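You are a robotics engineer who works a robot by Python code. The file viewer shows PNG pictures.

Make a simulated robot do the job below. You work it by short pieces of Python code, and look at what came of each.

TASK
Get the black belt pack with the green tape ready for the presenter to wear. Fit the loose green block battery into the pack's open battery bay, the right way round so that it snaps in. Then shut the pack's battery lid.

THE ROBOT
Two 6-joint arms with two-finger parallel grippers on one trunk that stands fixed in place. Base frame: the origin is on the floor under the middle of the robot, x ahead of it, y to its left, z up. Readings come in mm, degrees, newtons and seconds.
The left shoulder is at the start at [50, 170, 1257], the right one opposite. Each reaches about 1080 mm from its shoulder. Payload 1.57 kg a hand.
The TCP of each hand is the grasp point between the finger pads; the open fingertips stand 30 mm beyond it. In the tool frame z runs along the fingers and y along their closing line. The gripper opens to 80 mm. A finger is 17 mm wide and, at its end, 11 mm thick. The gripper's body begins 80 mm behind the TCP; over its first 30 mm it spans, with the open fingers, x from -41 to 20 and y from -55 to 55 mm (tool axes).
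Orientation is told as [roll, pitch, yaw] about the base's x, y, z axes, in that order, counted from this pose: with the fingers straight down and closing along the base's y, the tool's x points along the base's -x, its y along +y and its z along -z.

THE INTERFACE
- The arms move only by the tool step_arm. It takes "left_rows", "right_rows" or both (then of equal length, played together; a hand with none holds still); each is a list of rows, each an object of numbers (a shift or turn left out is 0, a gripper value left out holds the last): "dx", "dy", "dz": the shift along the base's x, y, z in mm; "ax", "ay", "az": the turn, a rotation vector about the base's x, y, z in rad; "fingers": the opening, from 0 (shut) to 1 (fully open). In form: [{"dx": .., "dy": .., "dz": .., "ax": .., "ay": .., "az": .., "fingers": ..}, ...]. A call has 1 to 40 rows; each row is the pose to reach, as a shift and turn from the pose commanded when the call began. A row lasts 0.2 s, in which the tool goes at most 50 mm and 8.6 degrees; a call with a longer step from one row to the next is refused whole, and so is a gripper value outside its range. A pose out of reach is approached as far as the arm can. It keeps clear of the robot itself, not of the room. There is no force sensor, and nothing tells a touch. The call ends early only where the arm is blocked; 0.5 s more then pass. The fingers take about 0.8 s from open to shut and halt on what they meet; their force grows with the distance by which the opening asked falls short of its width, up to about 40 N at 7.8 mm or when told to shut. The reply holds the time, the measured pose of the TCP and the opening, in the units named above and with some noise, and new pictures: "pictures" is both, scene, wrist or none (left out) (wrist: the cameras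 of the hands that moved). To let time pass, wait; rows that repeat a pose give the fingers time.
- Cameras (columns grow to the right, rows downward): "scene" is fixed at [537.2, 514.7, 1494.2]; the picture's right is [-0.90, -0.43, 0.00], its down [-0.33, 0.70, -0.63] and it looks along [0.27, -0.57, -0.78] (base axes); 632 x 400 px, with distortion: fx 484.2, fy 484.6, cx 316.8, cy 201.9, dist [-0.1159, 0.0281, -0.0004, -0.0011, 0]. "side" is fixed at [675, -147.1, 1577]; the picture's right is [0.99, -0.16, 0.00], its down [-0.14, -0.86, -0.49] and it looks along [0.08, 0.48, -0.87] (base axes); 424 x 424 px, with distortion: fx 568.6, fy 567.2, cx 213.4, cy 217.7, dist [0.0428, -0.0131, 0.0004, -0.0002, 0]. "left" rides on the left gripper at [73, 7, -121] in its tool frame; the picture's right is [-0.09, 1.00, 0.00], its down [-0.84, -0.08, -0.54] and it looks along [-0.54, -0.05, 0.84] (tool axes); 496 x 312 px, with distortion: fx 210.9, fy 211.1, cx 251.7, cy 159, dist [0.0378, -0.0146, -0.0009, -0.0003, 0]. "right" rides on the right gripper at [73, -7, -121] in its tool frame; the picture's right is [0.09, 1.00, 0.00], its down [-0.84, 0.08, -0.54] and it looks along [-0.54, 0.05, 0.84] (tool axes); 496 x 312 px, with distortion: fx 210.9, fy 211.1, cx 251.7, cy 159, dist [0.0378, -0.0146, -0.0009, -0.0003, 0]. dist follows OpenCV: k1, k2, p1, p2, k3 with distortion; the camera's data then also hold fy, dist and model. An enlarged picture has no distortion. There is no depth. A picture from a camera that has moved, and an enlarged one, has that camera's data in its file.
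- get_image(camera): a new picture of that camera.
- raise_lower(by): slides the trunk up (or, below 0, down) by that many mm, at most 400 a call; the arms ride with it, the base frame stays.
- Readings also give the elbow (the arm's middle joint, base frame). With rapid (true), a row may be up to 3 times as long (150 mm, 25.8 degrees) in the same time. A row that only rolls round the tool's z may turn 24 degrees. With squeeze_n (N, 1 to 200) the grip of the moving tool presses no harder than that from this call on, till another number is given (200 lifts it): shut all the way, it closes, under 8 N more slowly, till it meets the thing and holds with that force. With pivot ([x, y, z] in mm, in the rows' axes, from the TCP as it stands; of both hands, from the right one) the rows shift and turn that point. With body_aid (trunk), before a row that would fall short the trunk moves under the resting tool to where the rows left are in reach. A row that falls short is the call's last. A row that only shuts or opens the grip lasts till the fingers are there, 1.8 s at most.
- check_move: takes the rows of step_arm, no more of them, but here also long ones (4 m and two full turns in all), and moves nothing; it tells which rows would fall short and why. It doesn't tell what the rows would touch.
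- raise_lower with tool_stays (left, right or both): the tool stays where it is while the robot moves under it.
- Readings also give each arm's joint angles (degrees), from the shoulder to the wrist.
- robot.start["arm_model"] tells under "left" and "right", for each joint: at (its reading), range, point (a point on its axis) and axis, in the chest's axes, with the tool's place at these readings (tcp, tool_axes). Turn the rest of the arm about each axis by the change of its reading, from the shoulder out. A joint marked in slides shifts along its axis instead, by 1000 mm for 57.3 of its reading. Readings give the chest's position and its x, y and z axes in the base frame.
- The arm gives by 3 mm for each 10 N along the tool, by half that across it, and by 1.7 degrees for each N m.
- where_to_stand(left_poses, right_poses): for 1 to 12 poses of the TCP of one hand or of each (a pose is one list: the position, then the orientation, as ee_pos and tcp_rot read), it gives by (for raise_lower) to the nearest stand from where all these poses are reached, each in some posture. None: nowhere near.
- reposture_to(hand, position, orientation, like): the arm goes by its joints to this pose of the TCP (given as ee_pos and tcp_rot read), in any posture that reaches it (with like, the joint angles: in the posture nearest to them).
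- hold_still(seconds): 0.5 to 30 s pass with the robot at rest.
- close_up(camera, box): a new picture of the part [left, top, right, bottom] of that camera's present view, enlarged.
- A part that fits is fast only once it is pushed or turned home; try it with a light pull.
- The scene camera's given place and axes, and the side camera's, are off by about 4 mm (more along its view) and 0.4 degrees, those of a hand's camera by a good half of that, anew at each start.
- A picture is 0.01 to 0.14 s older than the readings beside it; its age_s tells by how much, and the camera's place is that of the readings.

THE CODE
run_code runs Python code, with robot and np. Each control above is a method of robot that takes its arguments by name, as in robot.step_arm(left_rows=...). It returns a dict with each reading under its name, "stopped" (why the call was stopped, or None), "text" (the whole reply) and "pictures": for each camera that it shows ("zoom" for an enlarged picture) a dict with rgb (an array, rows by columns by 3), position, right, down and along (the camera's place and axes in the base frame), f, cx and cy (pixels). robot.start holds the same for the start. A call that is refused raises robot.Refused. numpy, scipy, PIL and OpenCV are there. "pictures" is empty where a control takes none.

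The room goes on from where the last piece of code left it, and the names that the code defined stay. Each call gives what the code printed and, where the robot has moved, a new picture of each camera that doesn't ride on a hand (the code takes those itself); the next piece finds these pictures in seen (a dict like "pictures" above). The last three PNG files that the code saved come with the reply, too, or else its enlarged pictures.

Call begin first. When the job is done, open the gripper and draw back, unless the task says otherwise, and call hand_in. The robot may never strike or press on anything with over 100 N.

Request:
begin()

```text
The code runs in /workdir/runs/start0.
clock: 0.0
left_ee_pos: [793.5, 170.6, 1036.2]
left_tcp_rot: [0.0, 0.1, 0.0]
left_finger_gap: 80.4
left_joint angles: [0.0, 0.0, 8.5, 11.1, 0.0, -90.0, 0.0]
left_elbow: [690.9, 170.4, 1257.1]
right_ee_pos: [651.1, -80.4, 1033.9]
right_tcp_rot: [0.1, 0.1, 0.0]
right_finger_gap: 79.9
right_joint angles: [-8.5, 0.0, 5.9, 5.9, 0.0, -90.0, 8.5]
right_elbow: [551.2, -94.9, 1253.7]
trunk travel left (down, up): [-762.0, 208.0]
chest position: [1.4, 0.0, 1256.6]
chest axes: [[1.0, 0.0002, -0.0016], [-0.0002, 1.0, -0.0001], [0.0016, 0.0001, 1.0]]
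at 0 s; pictures: scene, side
```

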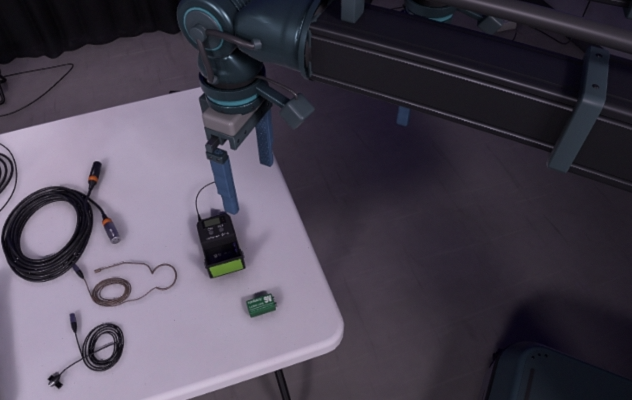

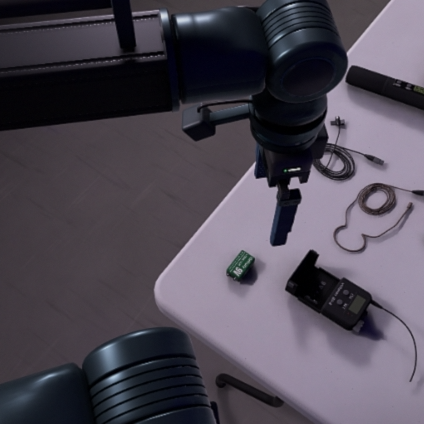

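```python
import json
from PIL import Image
print({k:(v if k not in('pictures',) else list(v.keys())) for k,v in robot.start.items()})
a=robot.close_up(camera='scene',box=[180,190,300,330])
b=robot.close_up(camera='side',box=[215,235,385,345])
c=robot.get_image(camera='left')
def save(p,n,s=1):
    im=Image.fromarray(p['rgb'].astype(np.uint8))
    if s!=1: im=im.resize((int(im.width*s),int(im.height*s)),Image.LANCZOS)
    im.save(n)
save(a['pictures']['zoom'],'a.png');save(b['pictures']['zoom'],'b.png');save(c['pictures']['left'],'c.png',2)
print({k:v for k,v in a['pictures']['zoom'].items() if k!='rgb'},a['pictures']['zoom']['rgb'].shape)
print({k:v for k,v in c['pictures']['left'].items() if k!='rgb'})
```

```text
{'stopped': None, 'text': 'clock: 0.0\nleft_ee_pos: [793.5, 170.6, 1036.2]\nleft_tcp_rot: [0.0, 0.1, 0.0]\nleft_finger_gap: 80.4\nleft_joint angles: [0.0, 0.0, 8.5, 11.1, 0.0, -90.0, 0.0]\nleft_elbow: [690.9, 170.4, 1257.1]\nright_ee_pos: [651.1, -80.4, 1033.9]\nright_tcp_rot: [0.1, 0.1, 0.0]\nright_finger_gap: 79.9\nright_joint angles: [-8.5, 0.0, 5.9, 5.9, 0.0, -90.0, 8.5]\nright_elbow: [551.2, -94.9, 1253.7]\ntrunk travel left (down, up): [-762.0, 208.0]\nchest position: [1.4, 0.0, 1256.6]\nchest axes: [[1.0, 0.0002, -0.0016], [-0.0002, 1.0, -0.0001], [0.0016, 0.0001, 1.0]]', 'clock': 0.0, 'left_ee_pos': [793.5, 170.6, 1036.2], 'left_tcp_rot': [0.0, 0.1, 0.0], 'left_finger_gap': 80.4, 'left_joint angles': [0.0, 0.0, 8.5, 11.1, 0.0, -90.0, 0.0], 'left_elbow': [690.9, 170.4, 1257.1], 'right_ee_pos': [651.1, -80.4, 1033.9], 'right_tcp_rot': [0.1, 0.1, 0.0], 'right_finger_gap': 79.9, 'right_joint angles': [-8.5, 0.0, 5.9, 5.9, 0.0, -90.0, 8.5], 'right_elbow': [551.2, -94.9, 1253.7], 'trunk travel left (down, up)': [-762.0, 208.0], 'chest position': [1.4, 0.0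, 1256.6], 'chest axes': [[1.0, 0.0002, -0.0016], [-0.0002, 1.0, -0.0001], [0.0016, 0.0001, 1.0]], 'pictures': ['scene', 'right', 'left', 'side'], 'arm_model': {'left': {'at': [0.0, 0.0, 8.53, 11.06, 0.0, -89.97, 0.0], 'range': [[-107.0, 107.0], [0.0, 0.0], [0.0, 14.0], [0.0, 14.0], [-164.0, 164.0], [-115.0, 115.0], [-172.0, 172.0]], 'point': [[48.2, 169.8, -109.2], [48.0, 169.8, 0.8], [476.9, 169.8, 1.5], [689.9, 169.8, 1.8], [689.9, 169.8, 1.8], [789.9, 169.8, 2.0], [790.0, 169.8, -63.0]], 'axis': [[-0.0016, -0.0001, 1.0], [0.0, 0.0, 0.0], [1.0, 0.0, 0.0016], [1.0, 0.0, 0.0016], [-1.0, 0.0, -0.0016], [0.0, -1.0, -0.0002], [-0.0021, -0.0002, 1.0]], 'slides': [False, False, True, True, False, False, False], 'tcp': [790.4, 169.9, -218.0], 'tool_axes': [[-1.0, 0.0, -0.0021], [0.0, 1.0, 0.0002], [0.0021, 0.0002, -1.0]]}, 'right': {'at': [-8.52, 0.01, 5.91, 5.91, -0.01, -89.97, 8.51], 'range': [[-107.0, 107.0], [0.0, 0.0], [0.0, 14.0], [0.0, 14.0], [-164.0, 164.0], [-115.0, 115.0], [-172.0, 172.0]], 'point': [[48.2, -170.2, -109.2], [48.0, -170.2, 0.8], [426.9, -113.4, 1.4], [548.7, -95.2, 1.6], [548.7, -95.2, 1.6], [647.6, -80.3, 1.7], [647.7, -80.3, -63.3]], 'axis': [[0.0016, 0.0001, -1.0], [0.0, 0.0, 0.0], [0.989, 0.1482, 0.0016], [0.989, 0.1482, 0.0016], [0.989, 0.1482, 0.0016], [0.1482, -0.989, 0.0002], [0.0022, 0.0001, -1.0]], 'slides': [False, False, True, True, False, False, False], 'tcp': [648.1, -80.3, -218.3], 'tool_axes': [[-1.0, -0.0003, -0.0022], [-0.0003, 1.0, 0.0001], [0.0022, 0.0001, -1.0]]}}}
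{'position': array([ 537.2,  514.7, 1494.2]), 'right': array([-0.9032, -0.4293,  0.    ]), 'down': array([-0.3337,  0.702 , -0.6292]), 'along': array([ 0.2701, -0.5682, -0.7773]), 'f': 1347.6, 'cx': 532.8, 'cy': 33.3, 'age_s': 0.026} (396, 632, 3)
{'position': array([ 722.5,  177.6, 1156.4]), 'right': array([9.080e-02, 9.959e-01, 4.000e-04]), 'down': array([ 0.8377, -0.0767,  0.5408]), 'along': array([ 0.5386, -0.0488, -0.8411]), 'f': 210.9, 'cx': 251.7, 'cy': 159.0, 'fy': 211.1, 'dist': array([ 0.0378, -0.0146, -0.0009, -0.0003,  0.    ]), 'model': 'radial', 'age_s': 0.024}
at 0 s; pictures: a.png, b.png, c.png
```

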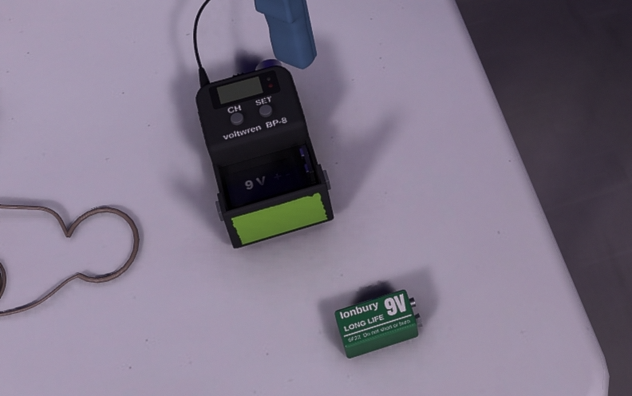

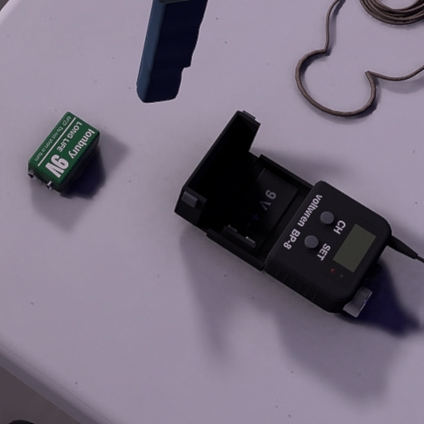

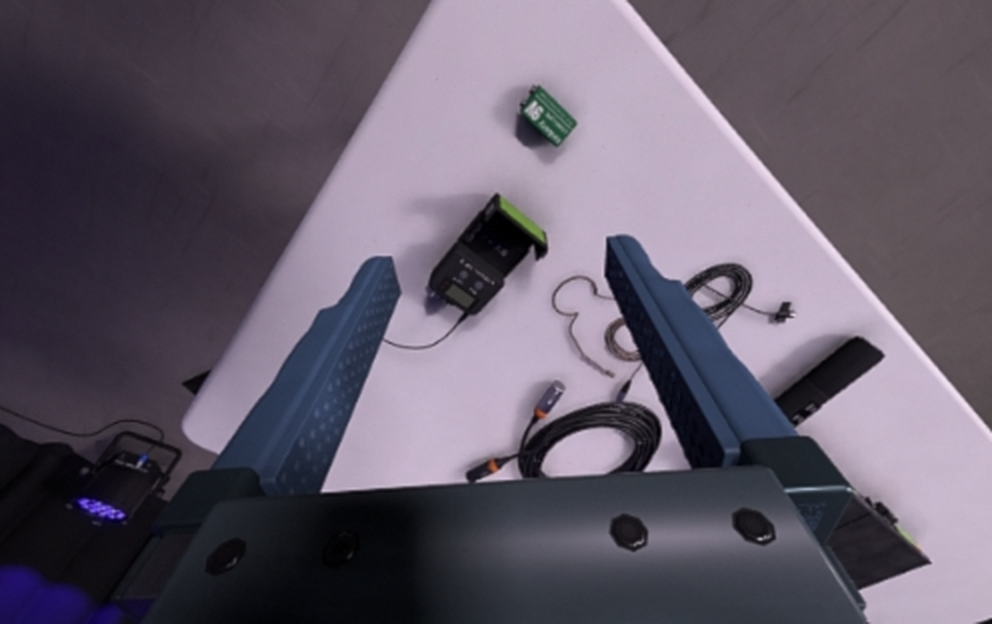

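```python
import cv2
from scipy.spatial.transform import Rotation as Rot
def ray(p,u,v):
    if 'dist' in p and p['dist'] is not None:
        K=np.array([[p['f'],0,p['cx']],[0,p.get('fy',p['f']),p['cy']],[0,0,1.]])
        x,y=cv2.undistortPoints(np.array([[[u,v]]],float),K,np.array(p['dist'],float))[0,0]
    else:
        x=(u-p['cx'])/p['f'];y=(v-p['cy'])/p.get('fy',p['f'])
    d=x*np.array(p['right'])+y*np.array(p['down'])+np.array(p['along'])
    return np.array(p['position'],float),d/np.linalg.norm(d)
def proj(p,P):
    P=np.atleast_2d(np.array(P,float))-p['position']
    c=np.stack([P@p['right'],P@p['down'],P@p['along']],1)
    K=np.array([[p['f'],0,p['cx']],[0,p.get('fy',p['f']),p['cy']],[0,0,1.]])
    d=np.array(p['dist'],float) if 'dist' in p and p['dist'] is not None else np.zeros(5)
    return cv2.projectPoints(c,np.zeros(3),np.zeros(3),K,d)[0][:,0]
def tri(*obs):
    A=np.zeros((3,3));b=np.zeros(3);rs=[]
    for p,u,v in obs:
        o,d=ray(p,u,v);M=np.eye(3)-np.outer(d,d);A+=M;b+=M@o;rs.append((o,M))
    X=np.linalg.solve(A,b)
    return X.round(1),[round(float(np.linalg.norm(M@(X-o))),1) for o,M in rs]
def onz(p,u,v,z):
    o,d=ray(p,u,v);return (o+d*(z-o[2])/d[2]).round(1)
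def zoom(cam,box,n=None,s=1):
    p=robot.close_up(camera=cam,box=box)['pictures']['zoom']
    if n: save(p,n,s)
    return p
A=a['pictures']['zoom'];B=b['pictures']['zoom'];C=c['pictures']['left']
print('CH',tri((A,236.5,118),(B,326,218),(C,478/2,285/2)))
print('SET',tri((A,265.5,110),(B,311,242),(C,464/2,274/2)))
print('9V',tri((A,395,305),(B,59,166),(C,533/2,109/2)))
z1=zoom('scene',[195,205,260,285],'a.png',1.5)
z2=zoom('side',[220,240,262,290],'b.png',1.5)
z3=zoom('left',[200,30,300,165],'c.png',1.5)
```

```text
CH (array([924.6, 135.9, 777.1]), [5.6, 3.9, 2.7])
SET (array([911.3, 122.8, 777. ]), [5.2, 3.5, 2.2])
9V (array([772.8, 201.4, 759. ]), [4.8, 2.2, 3.5])
at 0 s; pictures: a.png, b.png, c.png
```

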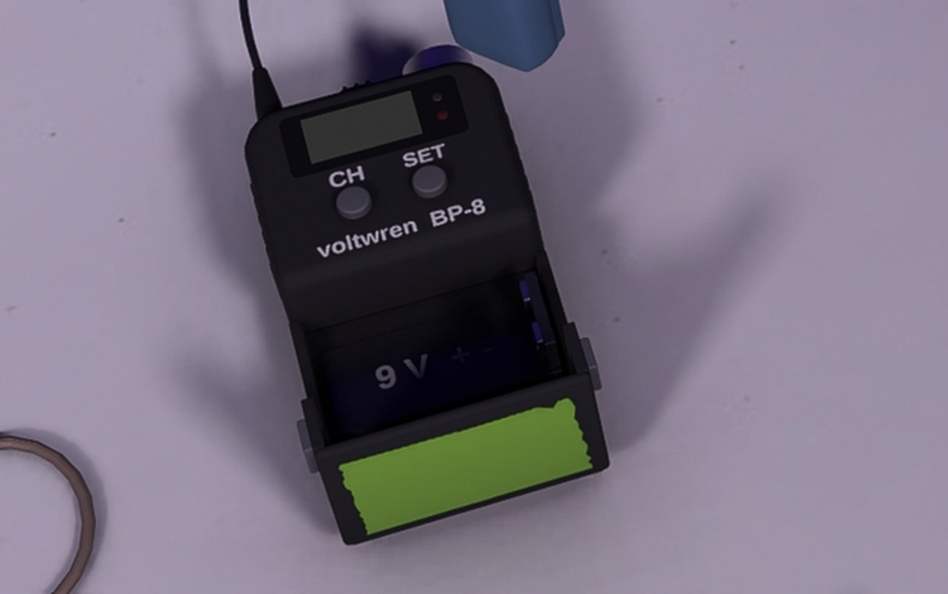

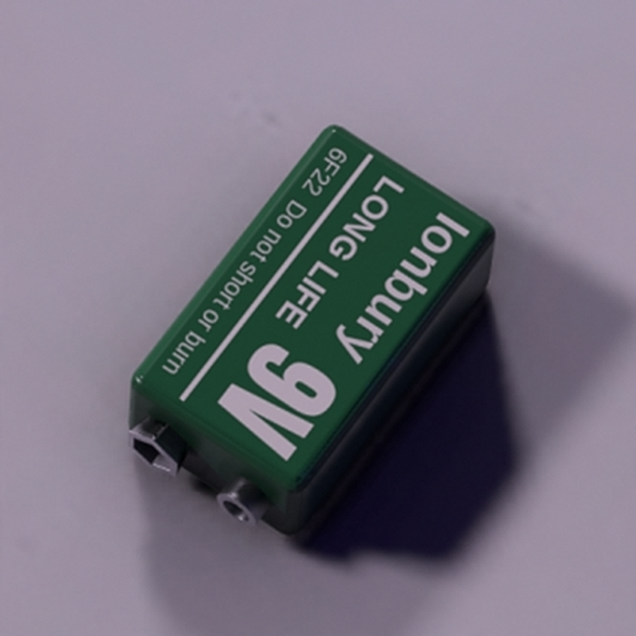

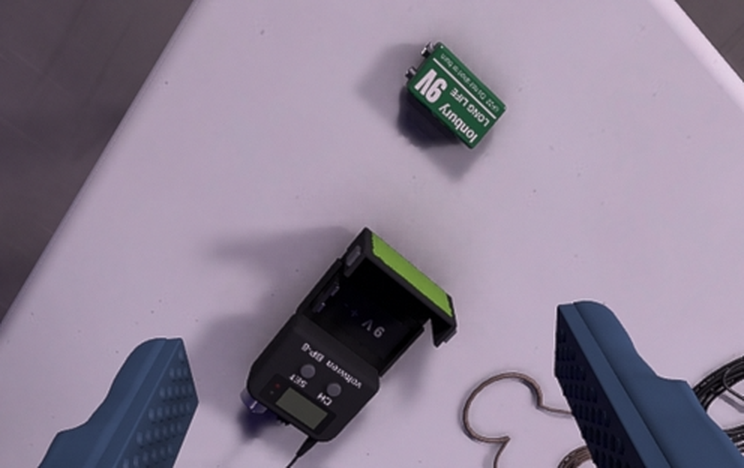

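```python
print(robot.check_move(left_rows=[{'dz':-20},{'dz':-50},{'dz':-100},{'dz':-150}])['text'])
print(robot.where_to_stand(left_poses=[[890,160,800,0,0,-45],[780,210,770,0,0,-45]])['text'])
S=robot.start['pictures']['scene'];D=robot.start['pictures']['side']
for uv in [(343,330),(270,150),(250,80),(130,399),(0,135),(200,88)]:
    print(uv,onz(S,*uv,742))
r=robot.get_image(camera='right');save(r['pictures']['right'],'a.png',2)
```

```text
left hand would fall short: row 1, 2, 3, 4 (row 1: the arm can't take that pose from this posture; short by 20.0 mm and 0.0 degrees; the last pose is in reach with the trunk moved by -150.0 mm; with body_aid the robot looks for a place from which the rows are in reach)
by: None
(343, 330) [642.  192.8 742. ]
(270, 150) [ 954.1 -123.2  742. ]
(250, 80) [1122.3 -321.6  742. ]
(130, 399) [890.9 442.1 742. ]
(0, 135) [1566.8  103.7  742. ]
(200, 88) [1220.4 -240.9  742. ]
at 0 s; pictures: scene, side, a.png
```

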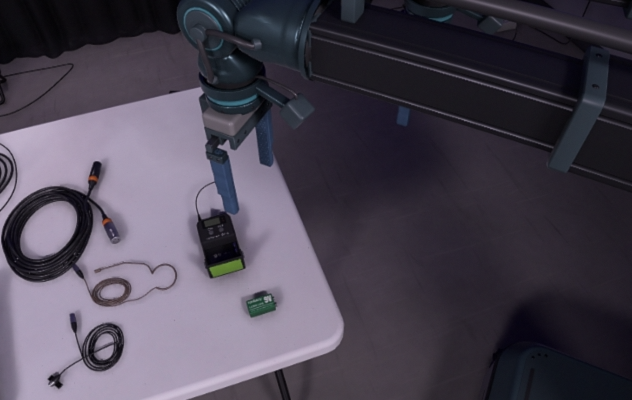

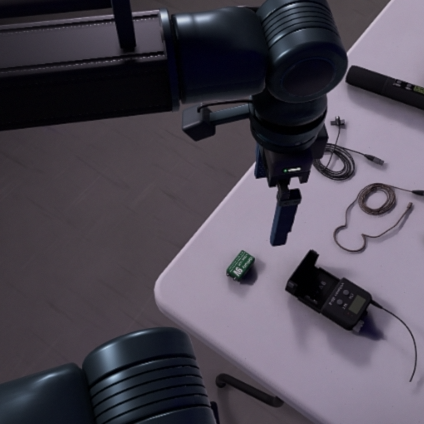

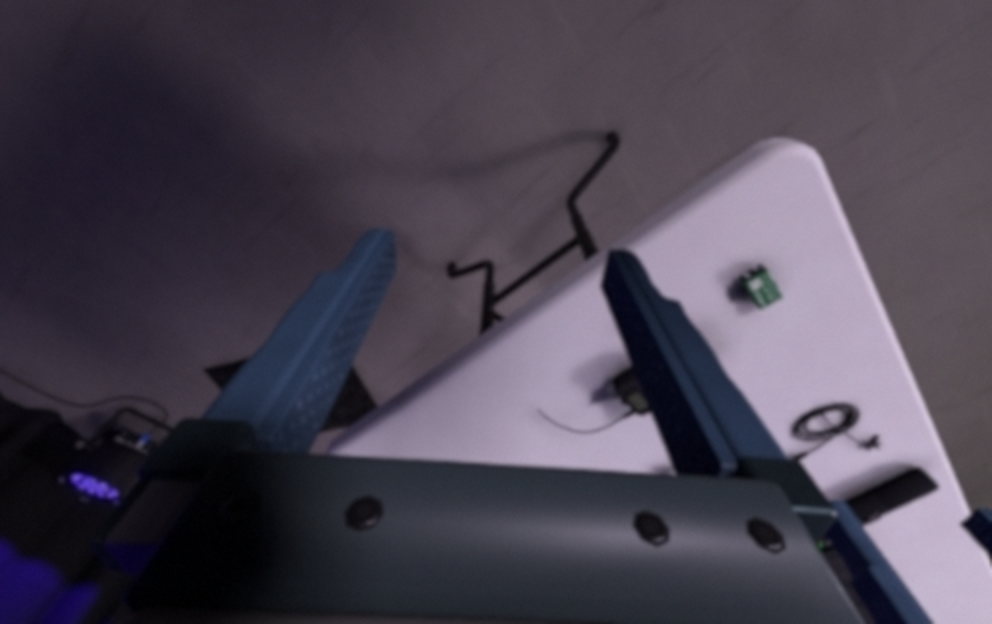

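```python
R0=np.diag([-1.,1,-1])
def Rof(rpy): return Rot.from_euler('xyz',rpy,degrees=True).as_matrix()@R0
last={}
def upd(r):
    global last
    last=r
    return r
def show(r=None,h='left'):
    r=r or last
    print('t',r['clock'],h,r[h+'_ee_pos'],r[h+'_tcp_rot'],'gap',r[h+'_finger_gap'],'j',r[h+'_joint angles'],'chest',r['chest position'],'stopped',r['stopped'])
def now():
    return upd(robot.hold_still(seconds=0.5))
def goto(xy,rpy,h='left',step=30,astep=7,fingers=None,dz=0,**kw):
    r=last
    p=np.array(r[h+'_ee_pos']);Rc=Rof(r[h+'_tcp_rot'])
    d=np.array([xy[0]-p[0],xy[1]-p[1],dz]);rv=Rot.from_matrix(Rof(rpy)@Rc.T).as_rotvec()
    n=int(max(1,np.ceil(np.linalg.norm(d)/step),np.ceil(np.degrees(np.linalg.norm(rv))/astep)))
    rows=[]
    for i in range(1,n+1):
        s=i/n
        row=dict(dx=d[0]*s,dy=d[1]*s,dz=d[2]*s,ax=rv[0]*s,ay=rv[1]*s,az=rv[2]*s)
        row={k:float(v) for k,v in row.items()}
        if fingers is not None: row['fingers']=fingers
        rows.append(row)
    r=upd(robot.step_arm(**{h+'_rows':rows},**kw));show(r,h);return r
def lift(by):
    r=upd(robot.raise_lower(by=float(by)));show(r);return r
def pic(cam='left',n=None,s=2):
    p=robot.get_image(camera=cam)['pictures'][cam]
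    if n: save(p,n,s)
    return p
now();show()
goto([905,170],[0,0,-135])
lift(-140)
print(last['text'])
L1=pic('left','a.png')
```

```text
t 0.5 left [793.6, 170.1, 1036.2] [0.0, 0.1, 0.0] gap 80.4 j [0.0, 0.0, 8.5, 11.1, 0.0, -90.0, 0.0] chest [1.4, 0.0, 1256.6] stopped None
t 5.0 left [904.8, 171.2, 1034.4] [-0.3, -0.2, -134.9] gap 80.4 j [0.0, 0.0, 12.3, 13.6, 0.0, -90.3, -134.9] chest [1.6, 0.0, 1256.6] stopped None
t 7.1 left [903.5, 170.2, 894.1] [-0.3, -0.2, -134.7] gap 80.4 j [0.0, 0.0, 12.3, 13.6, 0.0, -90.2, -134.7] chest [1.6, 0.5, 1117.0] stopped None
clock: 7.1
left_ee_pos: [903.5, 170.2, 894.1]
left_tcp_rot: [-0.3, -0.2, -134.7]
left_finger_gap: 80.4
left_joint angles: [0.0, 0.0, 12.3, 13.6, 0.0, -90.2, -134.7]
left_elbow: [802.6, 171.8, 1114.0]
right_ee_pos: [650.3, -79.9, 894.9]
right_tcp_rot: [0.1, 0.1, 0.0]
right_finger_gap: 79.9
right_joint angles: [-8.5, 0.0, 5.9, 5.9, 0.0, -90.0, 8.5]
right_elbow: [552.2, -93.9, 1114.8]
trunk travel left (down, up): [-622.0, 348.0]
chest position: [1.6, 0.5, 1117.0]
chest axes: [[1.0, 0.0, -0.0017], [0.0, 1.0, -0.0001], [0.0017, 0.0001, 1.0]]
at 7 s; pictures: scene, side, a.png
```

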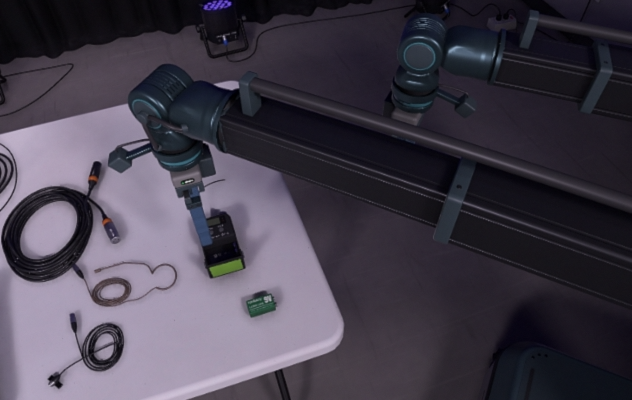

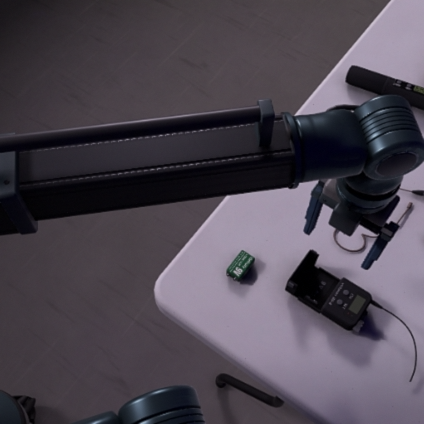

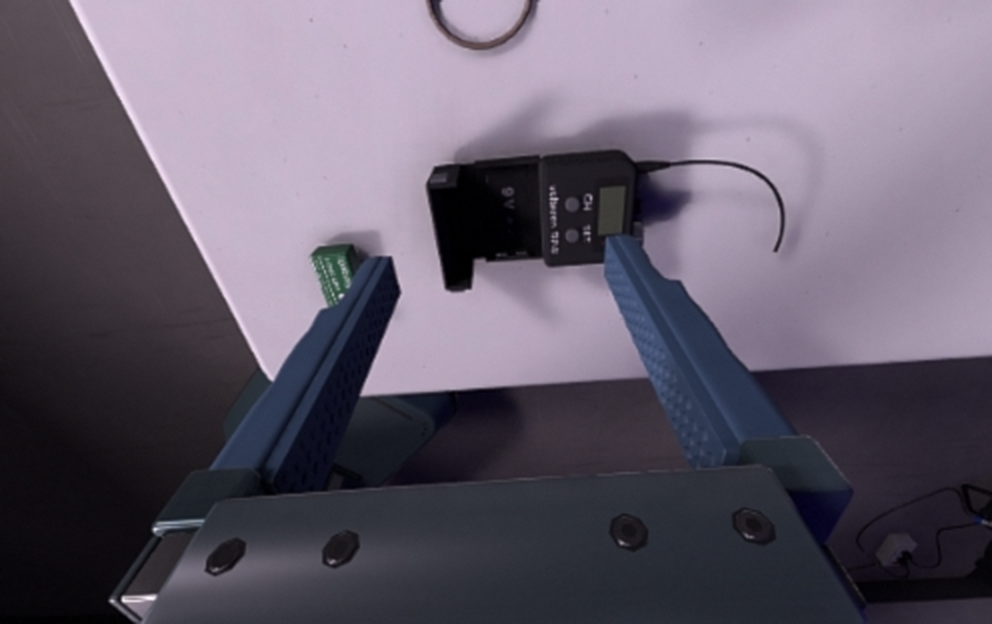

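```python
def bright(p,n,g=0.5,s=1.5):
    im=(255*(p['rgb'].astype(float)/255)**g).clip(0,255).astype(np.uint8)
    im=Image.fromarray(im);im=im.resize((int(im.width*s),int(im.height*s)),Image.LANCZOS);im.save(n)
Z1=zoom('left',[205,65,330,150]);bright(Z1,'a.png',0.5,2)
Z2=zoom('left',[225,85,285,135]);bright(Z2,'b.png',0.45,2)
Z3=zoom('side',[280,245,345,320]);bright(Z3,'c.png',0.45,2)
```

```text
at 7 s; pictures: a.png, b.png, c.png
```

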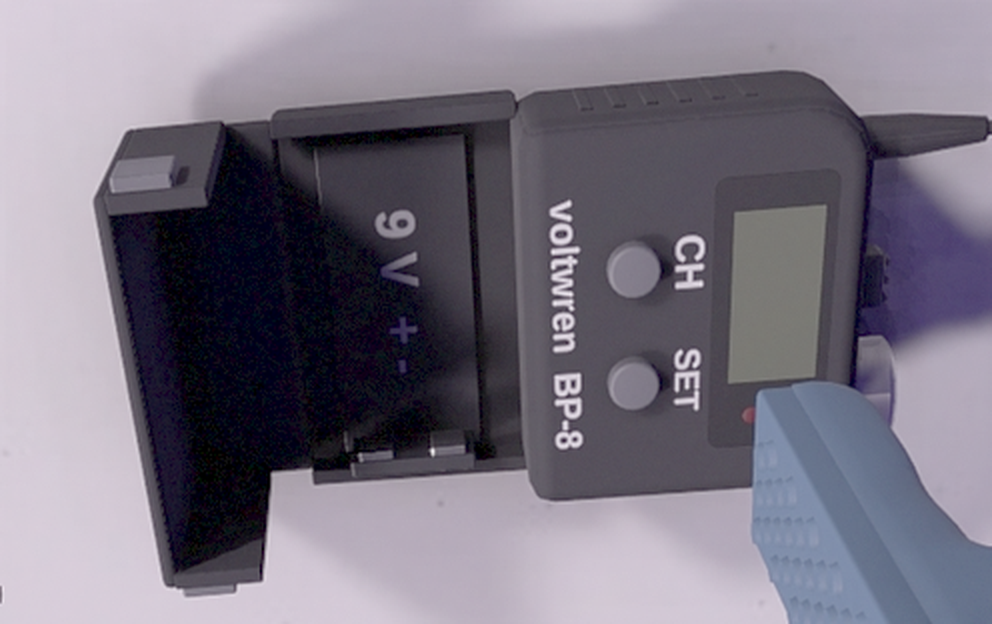

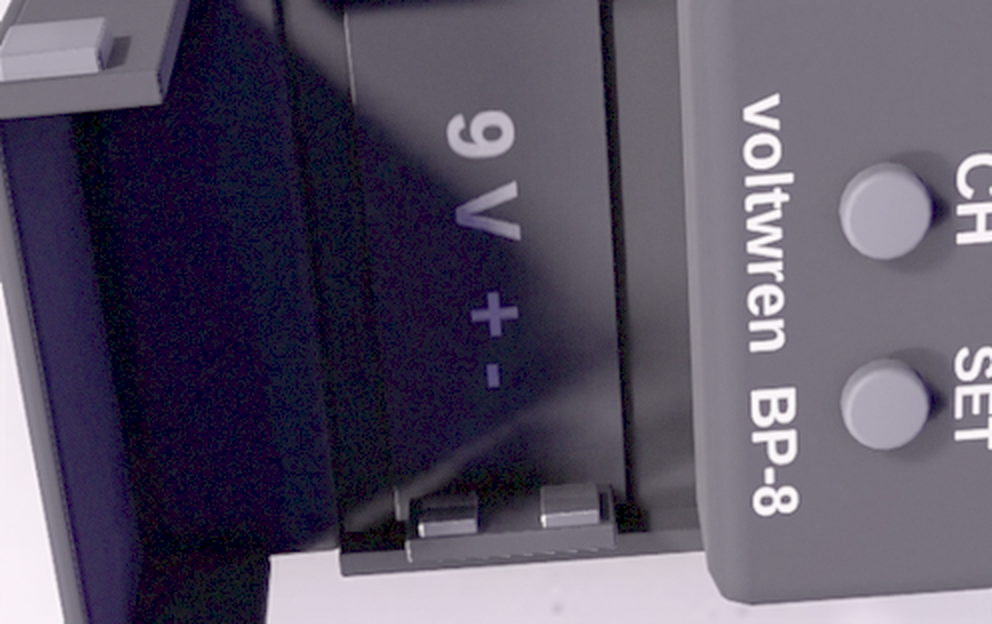

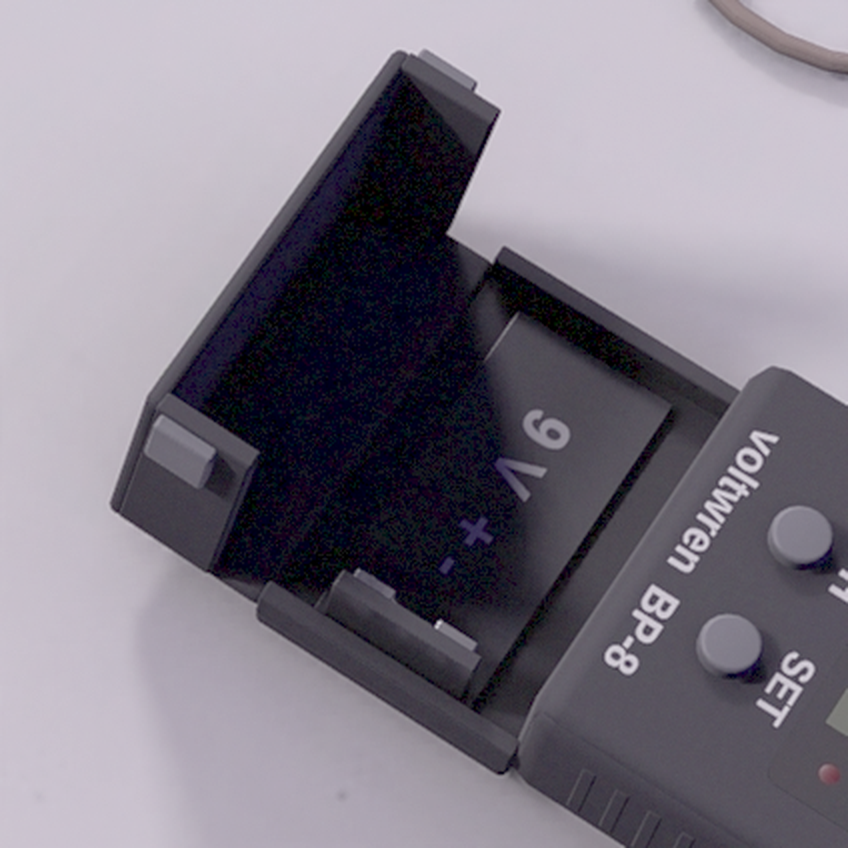

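```python
goto([930,225],[0,0,-135])
lift(-50)
L2=pic('left','a.png')
print(tri((Z1,634,268),(Z3,801/2,537/2)) if False else '')
uv=proj(L2,[875,150,765])[0];print(uv)
Z4=zoom('left',[int(uv[0]-35),int(uv[1]-25),int(uv[0]+35),int(uv[1]+20)]);bright(Z4,'b.png',0.45,2)
```

```text
t 8.3 left [922.3, 216.6, 895.9] [0.4, 0.0, -135.2] gap 80.4 j [3.1, 0.0, 13.4, 13.6, 0.2, -89.6, -138.3] chest [1.7, 0.5, 1117.0] stopped None
t 9.4 left [924.3, 217.2, 845.4] [0.4, 0.1, -135.2] gap 80.4 j [3.1, 0.0, 13.4, 13.6, 0.2, -89.6, -138.3] chest [2.3, 0.3, 1065.9] stopped None

[269.44488172 175.17474845]
at 9 s; pictures: scene, side, a.png, b.png
```

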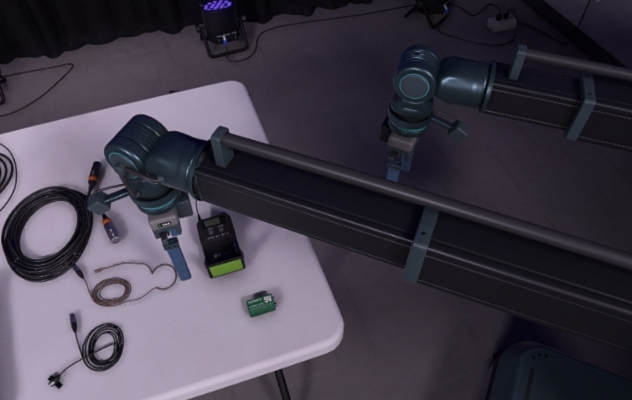

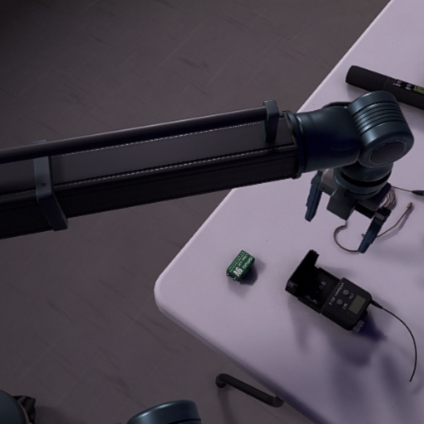

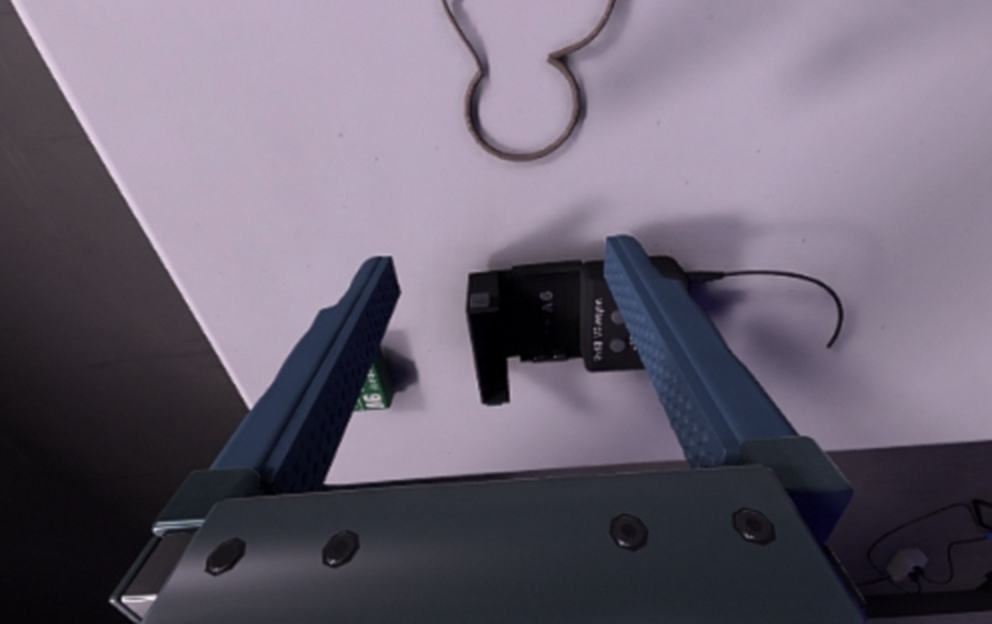

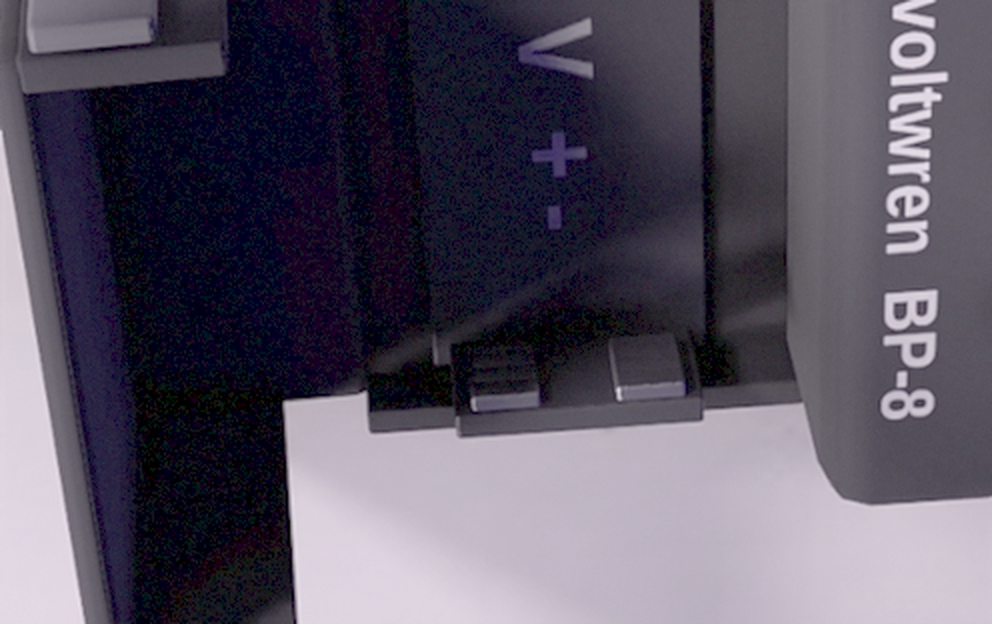

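```python
Z5=zoom('left',[225,122,335,208]);bright(Z5,'a.png',0.5,2)
print(last['text'])
lift(25)
goto([880,150],[0,0,-135])
L3=pic('left')
uv=proj(L3,[890,160,765])[0];print(uv)
Z6=zoom('left',[int(uv[0]-60),int(uv[1]-42),int(uv[0]+60),int(uv[1]+42)]);bright(Z6,'b.png',0.5,2)
```

```text
clock: 9.4
left_ee_pos: [924.3, 217.2, 845.4]
left_tcp_rot: [0.4, 0.1, -135.2]
left_finger_gap: 80.4
left_joint angles: [3.1, 0.0, 13.4, 13.6, 0.2, -89.6, -138.3]
left_elbow: [821.6, 212.9, 1070.1]
right_ee_pos: [650.9, -81.1, 844.5]
right_tcp_rot: [0.1, 0.1, 0.0]
right_finger_gap: 79.9
right_joint angles: [-8.5, 0.0, 5.9, 5.9, 0.0, -90.0, 8.4]
right_elbow: [551.4, -95.5, 1066.2]
trunk travel left (down, up): [-572.0, 398.0]
chest position: [2.3, 0.3, 1065.9]
chest axes: [[1.0, 0.0, -0.0017], [0.0, 1.0, -0.0002], [0.0017, 0.0002, 1.0]]
t 10.4 left [923.3, 215.2, 869.7] [0.4, 0.0, -135.2] gap 80.4 j [3.1, 0.0, 13.4, 13.6, 0.2, -89.6, -138.3] chest [2.6, 0.5, 1089.8] stopped None
t 11.6 left [878.9, 153.8, 868.4] [-0.1, 0.2, -135.2] gap 80.4 j [-1.2, 0.0, 12.1, 12.3, -0.3, -89.8, -134.0] chest [2.5, 0.4, 1089.8] stopped None
[253.95490631  90.78698295]
at 12 s; pictures: scene, side, a.png, b.png
```

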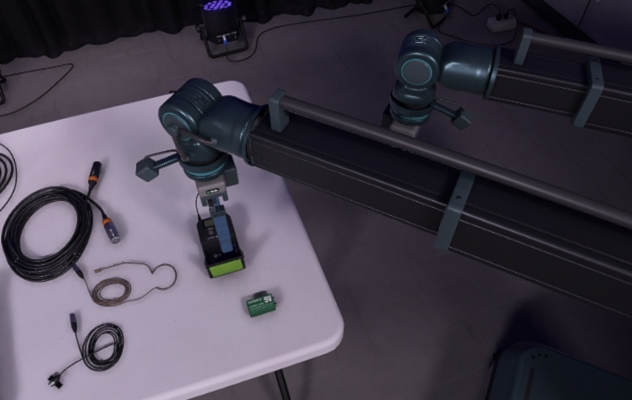

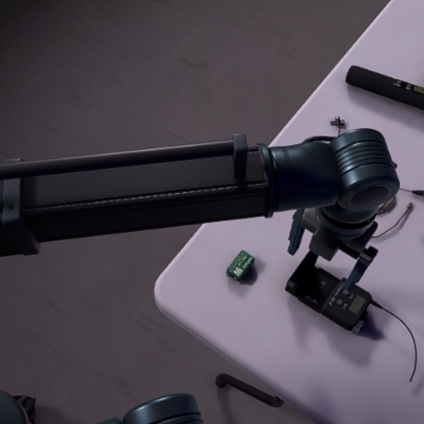

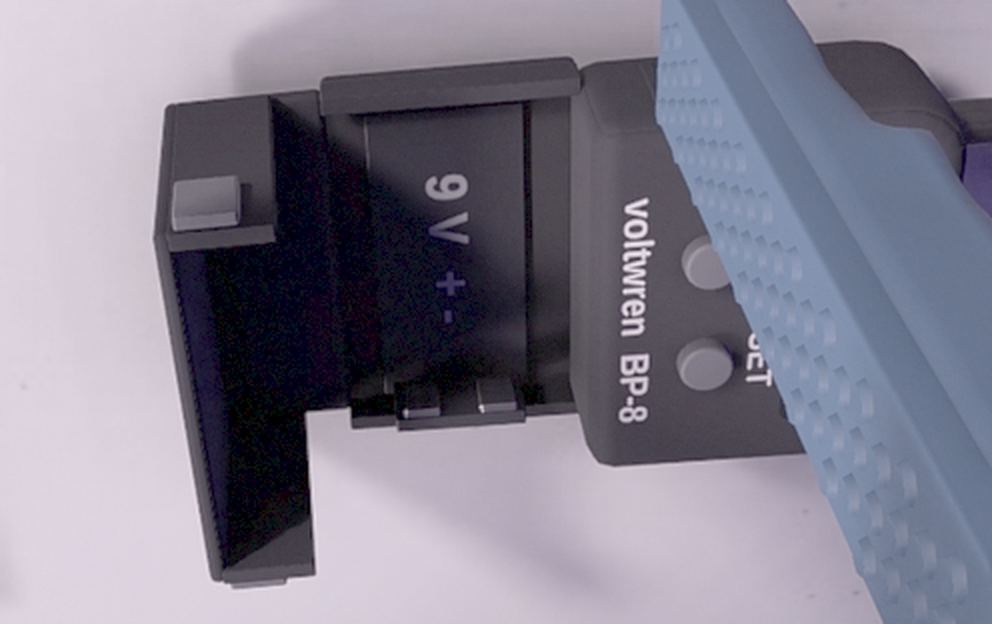

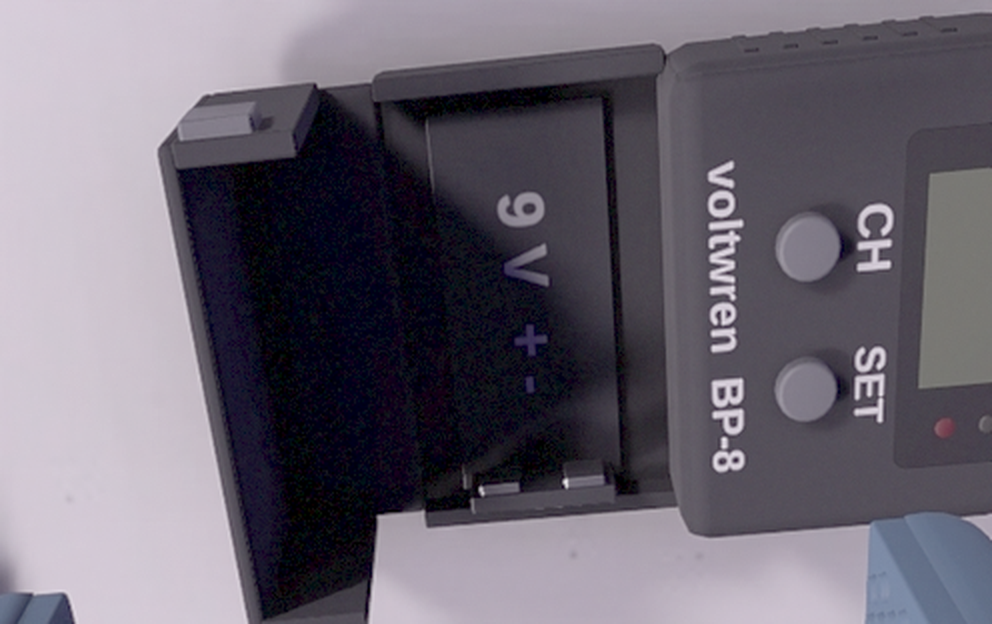

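```python
goto([880,165],[0,0,-45])
L4=pic('left')
uv=proj(L4,[885,165,775])[0];print(uv)
Z7=zoom('left',[int(uv[0]-60),int(uv[1]-42),int(uv[0]+60),int(uv[1]+42)]);bright(Z7,'a.png',0.5,2)
goto([885,155],[0,0,45])
L5=pic('left')
uv=proj(L5,[890,160,765])[0];print(uv)
Z8=zoom('left',[int(uv[0]-60),int(uv[1]-42),int(uv[0]+60),int(uv[1]+42)]);bright(Z8,'b.png',0.5,2)
goto([885,155],[0,0,135])
L6=pic('left')
uv=proj(L6,[885,165,775])[0];print(uv)
Z9=zoom('left',[int(uv[0]-60),int(uv[1]-42),int(uv[0]+60),int(uv[1]+42)]);bright(Z9,'c.png',0.5,2)
```

```text
t 14.7 left [880.7, 162.4, 868.4] [-0.1, 0.0, -44.9] gap 80.4 j [-0.5, 0.0, 12.2, 12.4, 0.0, -90.1, -44.4] chest [2.4, 0.4, 1089.8] stopped None
[256.05238548 106.01015933]
t 17.6 left [884.8, 154.7, 870.2] [0.4, 0.1, 44.9] gap 80.4 j [-1.1, 0.0, 12.4, 12.5, -0.3, -90.3, 46.0] chest [2.5, 0.4, 1089.8] stopped None
[252.42374171 108.33183103]
t 20.6 left [885.6, 156.5, 868.7] [-0.1, -0.3, 135.1] gap 80.4 j [-1.0, 0.0, 12.4, 12.5, -0.2, -90.0, 136.1] chest [2.5, 0.4, 1089.8] stopped None
[245.77027724 113.11027603]
at 21 s; pictures: scene, side, a.png, b.png, c.png
```

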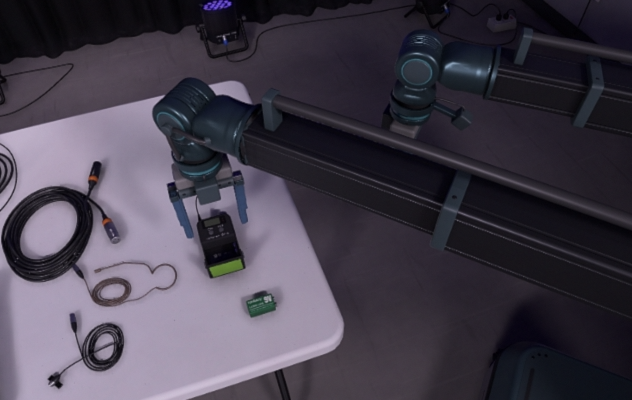

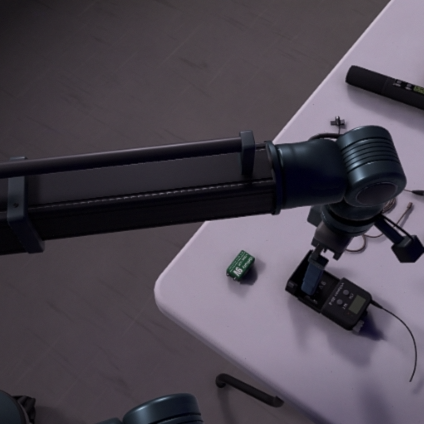

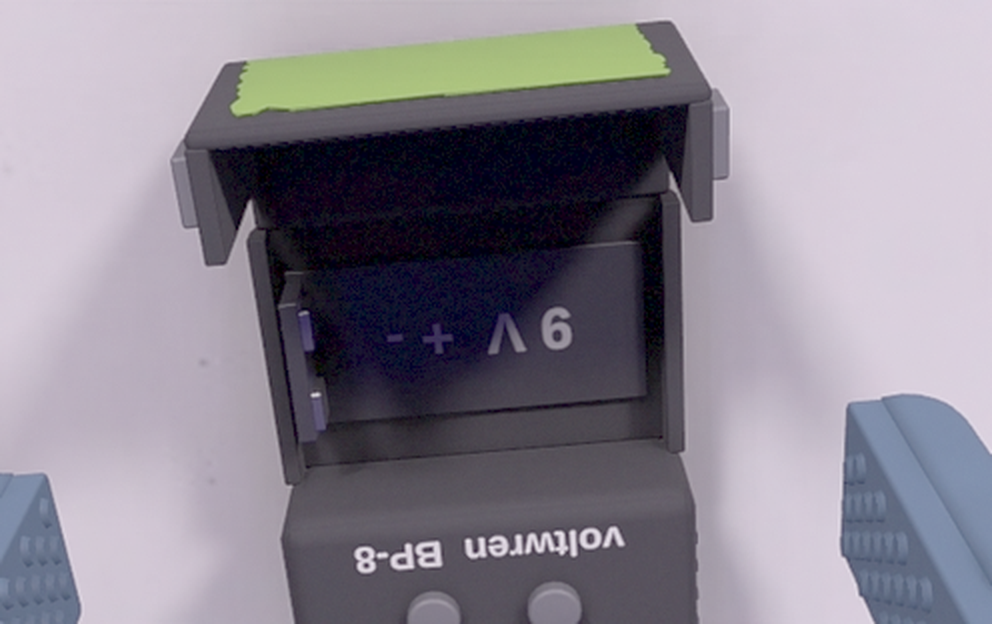

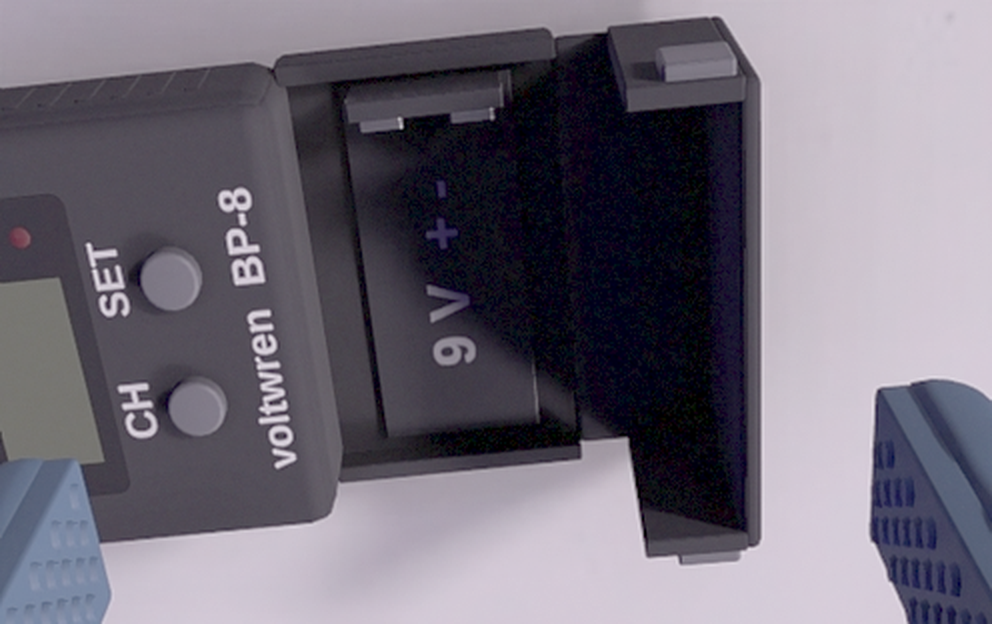

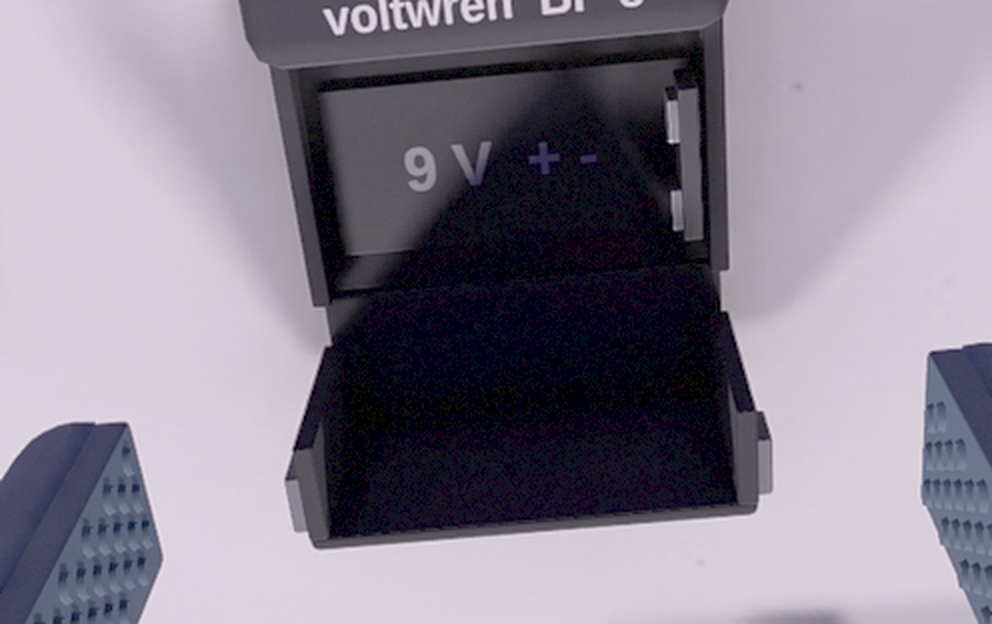

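```python
from scipy.optimize import least_squares
V={'1':Z1,'5':Z5,'6':Z6,'7':Z7,'8':Z8,'9':Z9}
F={
'plus':{'1':(403,331),'5':(451,284),'6':(530,340),'7':(438,339),'8':(442,233),'9':(543,158)},
'minus':{'1':(402,367),'5':(449,317),'6':(530,385),'7':(395,338),'8':(441,189),'9':(589,157)},
'nine':{'1':(395,224),'5':(446,187),'6':(521,209),'7':(556,328),'8':(454,351),'9':(420,169)},
'CH':{'1':(633,269),'6':(808,247),'7':(554,607),'8':(196,407)},
'SET':{'1':(633,384),'6':(806,390),'5':(704,364),'8':(170,279)},
'plLT':{'1':(464,135),'6':(603,98),'7':(645,396),'8':(387,437),'9':(320,92)},
'plLB':{'1':(315,150),'6':(427,117),'7':(640,241),'8':(540,423),'9':(343,256)},
'cbT':{'1':(474,468),'5':(525,421),'6':(616,501),'7':(299,441),'9':(696,86)},
'cbB':{'1':(353,476),'5':(398,430),'6':(472,512),'7':(280,304),'9':(703,239)},
'wRB':{'1':(314,484),'5':(352,428),'6':(426,526),'7':(249,240),'9':(729,269)},
'wLB':{'7':(678,202),'8':(581,458),'9':(313,305)},
'wLT':{'7':(685,450),'8':(340,482),'9':(272,66)},
'lidLtipIn':{'1':(205,205),'5':(274,241),'6':(295,156),'7':(692,220),'9':(313,450)},
'lidLtop':{'1':(95,200),'5':(155,238),'6':(159,151),'7':(710,93),'8':(760,545),'9':(314,547)},
'lidRtop':{'1':(165,585),'5':(213,579),'7':(186,143),'8':(761,78),'9':(757,512)},
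'lidRtipOut':{'1':(263,581),'5':(315,574),'7':(205,265),'8':(625,95),'9':(757,412)},
'led':{'6':(944,427),'8':(20,238),'1':(749,414)},
}
def px(u,v,s=2): return ((u+.5)/s-.5,(v+.5)/s-.5)
for k,o in F.items():
    print(k,*tri(*[(V[i],*px(*uv)) for i,uv in o.items()]))
```

```text
plus [887.6 150.6 749.3] [1.9, 1.7, 1.6, 1.8, 3.0, 2.0]
minus [882.4 146.3 749.2] [2.0, 1.7, 1.5, 1.7, 3.1, 2.0]
nine [901.  163.9 749.1] [1.9, 1.8, 1.4, 1.9, 3.2, 1.9]
CH [924.7 134.7 772.8] [2.0, 1.5, 1.5, 3.3]
SET [911.2 121.8 772.8] [1.4, 1.0, 1.2, 3.7]
plLT [919.8 164.3 748.9] [2.3, 1.8, 1.8, 2.9, 1.3]
plLB [902.2 182.1 749.1] [2.1, 1.5, 1.9, 2.4, 1.7]
cbT [878.6 127.  758.9] [1.4, 1.1, 0.8, 2.0, 2.5]
cbB [863.2 142.7 758.8] [1.2, 1.1, 0.9, 1.9, 2.1]
wRB [854.5 145.2 751.5] [1.2, 1.3, 0.9, 1.8, 2.3]
wLB [902.6 189.5 751.8] [2.1, 1.3, 1.1]
wLT [928.9 161.7 756.7] [1.7, 2.4, 1.4]
lidLtipIn [893.4 194.8 787.7] [1.2, 1.2, 0.6, 1.7, 2.0]
lidLtop [884.5 207.2 788.8] [1.6, 2.1, 1.4, 1.6, 2.3, 2.1]
lidRtop [839.  161.6 788.1] [2.1, 2.1, 2.0, 1.9, 1.5]
lidRtipOut [850.3 150.1 788.6] [1.7, 2.0, 1.8, 2.7, 1.3]
led [920.1 102.4 772.2] [1.5, 3.4, 2.0]
at 21 s; pictures: none, as the robot has not moved
```

```python
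def corr(p,he,dv=None):
    M=np.stack([p['right'],p['down'],p['along']],1)
    U,_,Vt=np.linalg.svd(M);M=U@Vt
    pos=p['position']+M@he[:3];M2=M@Rot.from_rotvec(np.radians(he[3:])).as_matrix()
    if dv is not None:
        pos=pos+dv[:3];M2=Rot.from_rotvec(np.radians(dv[3:])).as_matrix()@M2
    q=dict(p);q.update(position=pos,right=M2[:,0],down=M2[:,1],along=M2[:,2]);return q
def pin(p,P):
    d=np.array(P)-p['position'];z=d@p['along']
    return np.array([p['cx']+p['f']*(d@p['right'])/z,p['cy']+p['f']*(d@p['down'])/z])
def bundle(V,F,he0=np.zeros(6),hes=(2,2,2,.25,.25,.25),vs=(.7,.7,.7,.1,.1,.1)):
    vk=list(V);fk=list(F)
    X0=np.array([tri(*[(V[i],*px(*uv)) for i,uv in F[k].items()])[0] for k in fk])
    def unpack(x): return x[:6],x[6:6+6*len(vk)].reshape(-1,6),x[6+6*len(vk):].reshape(-1,3)
    def res(x):
        he,dv,X=unpack(x);Q={k:corr(V[k],he,dv[i]) for i,k in enumerate(vk)}
        r=[(he-he0)/np.array(hes),(dv/np.array(vs)).ravel()]
        for j,k in enumerate(fk):
            for i,uv in F[k].items():
                e=(pin(Q[i],X[j])-np.array(px(*uv)))/0.9
                n=np.linalg.norm(e); r.append(e/np.sqrt(1+ (n/2.5)**2)**.5)
        return np.concatenate(r)
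    s=least_squares(res,np.concatenate([he0,np.zeros(6*len(vk)),X0.ravel()]))
    he,dv,X=unpack(s.x);Q={k:corr(V[k],he,dv[i]) for i,k in enumerate(vk)}
    print('he',he.round(2));print(dv.round(2))
    for j,k in enumerate(fk):
        print(k,X[j].round(1),{i:round(float(np.linalg.norm(pin(Q[i],X[j])-np.array(px(*uv)))),1) for i,uv in F[k].items()})
    return he,Q,dict(zip(fk,X))
HE,Q,X=bundle(V,F)
```

```text
he [ 0.77 -0.62 -0.32 -0.26  0.26  0.05]
[[ 0.1  -0.26  0.52 -0.02 -0.02  0.02]
 [ 0.23 -0.54 -0.38  0.   -0.01  0.01]
 [ 0.31  0.13  0.54 -0.03  0.01 -0.  ]
 [-0.41 -0.07  0.04 -0.03 -0.    0.02]
 [-0.39 -0.06 -1.26  0.    0.06  0.01]
 [ 0.17  0.81  0.53  0.06  0.01 -0.03]]
plus [888.  150.1 750.7] {'1': 0.4, '5': 0.3, '6': 0.4, '7': 0.2, '8': 0.6, '9': 0.6}
minus [882.8 145.7 750.6] {'1': 0.4, '5': 0.4, '6': 0.2, '7': 0.2, '8': 0.0, '9': 0.4}
nine [901.3 163.4 750.4] {'1': 0.0, '5': 0.1, '6': 0.1, '7': 0.5, '8': 0.3, '9': 0.2}
CH [925.2 134.3 773. ] {'1': 0.3, '6': 0.2, '7': 0.4, '8': 0.7}
SET [911.7 120.7 773.2] {'1': 0.2, '6': 0.3, '5': 0.2, '8': 0.2}
plLT [919.8 164.1 750.3] {'1': 0.4, '6': 0.3, '7': 0.2, '8': 0.5, '9': 1.1}
plLB [902.1 181.7 750.5] {'1': 0.5, '6': 0.9, '7': 0.8, '8': 0.9, '9': 0.9}
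cbT [879.7 126.4 761. ] {'1': 0.6, '5': 0.1, '6': 0.2, '7': 0.6, '9': 0.8}
cbB [864.3 142.  760.8] {'1': 0.4, '5': 0.5, '6': 0.5, '7': 0.2, '9': 0.5}
wRB [855.7 144.4 753.7] {'1': 0.5, '5': 0.3, '6': 0.3, '7': 0.8, '9': 0.4}
wLB [901.6 190.2 753.4] {'7': 0.7, '8': 0.2, '9': 0.6}
wLT [927.5 162.9 758.7] {'7': 2.1, '8': 5.7, '9': 1.0}
lidLtipIn [894.3 193.9 789.2] {'1': 0.4, '5': 0.2, '6': 0.5, '7': 0.6, '9': 0.6}
lidLtop [884.7 206.6 789.5] {'1': 0.3, '5': 1.1, '6': 0.8, '7': 1.8, '8': 1.2, '9': 1.2}
lidRtop [839.2 161.2 789.2] {'1': 0.8, '5': 0.4, '7': 3.0, '8': 1.5, '9': 0.4}
lidRtipOut [850.5 149.7 789.7] {'1': 0.9, '5': 0.2, '7': 1.6, '8': 1.7, '9': 0.7}
led [920.3 101.6 772.3] {'6': 0.1, '8': 0.4, '1': 0.4}
at 21 s; pictures: none, as the robot has not moved
```

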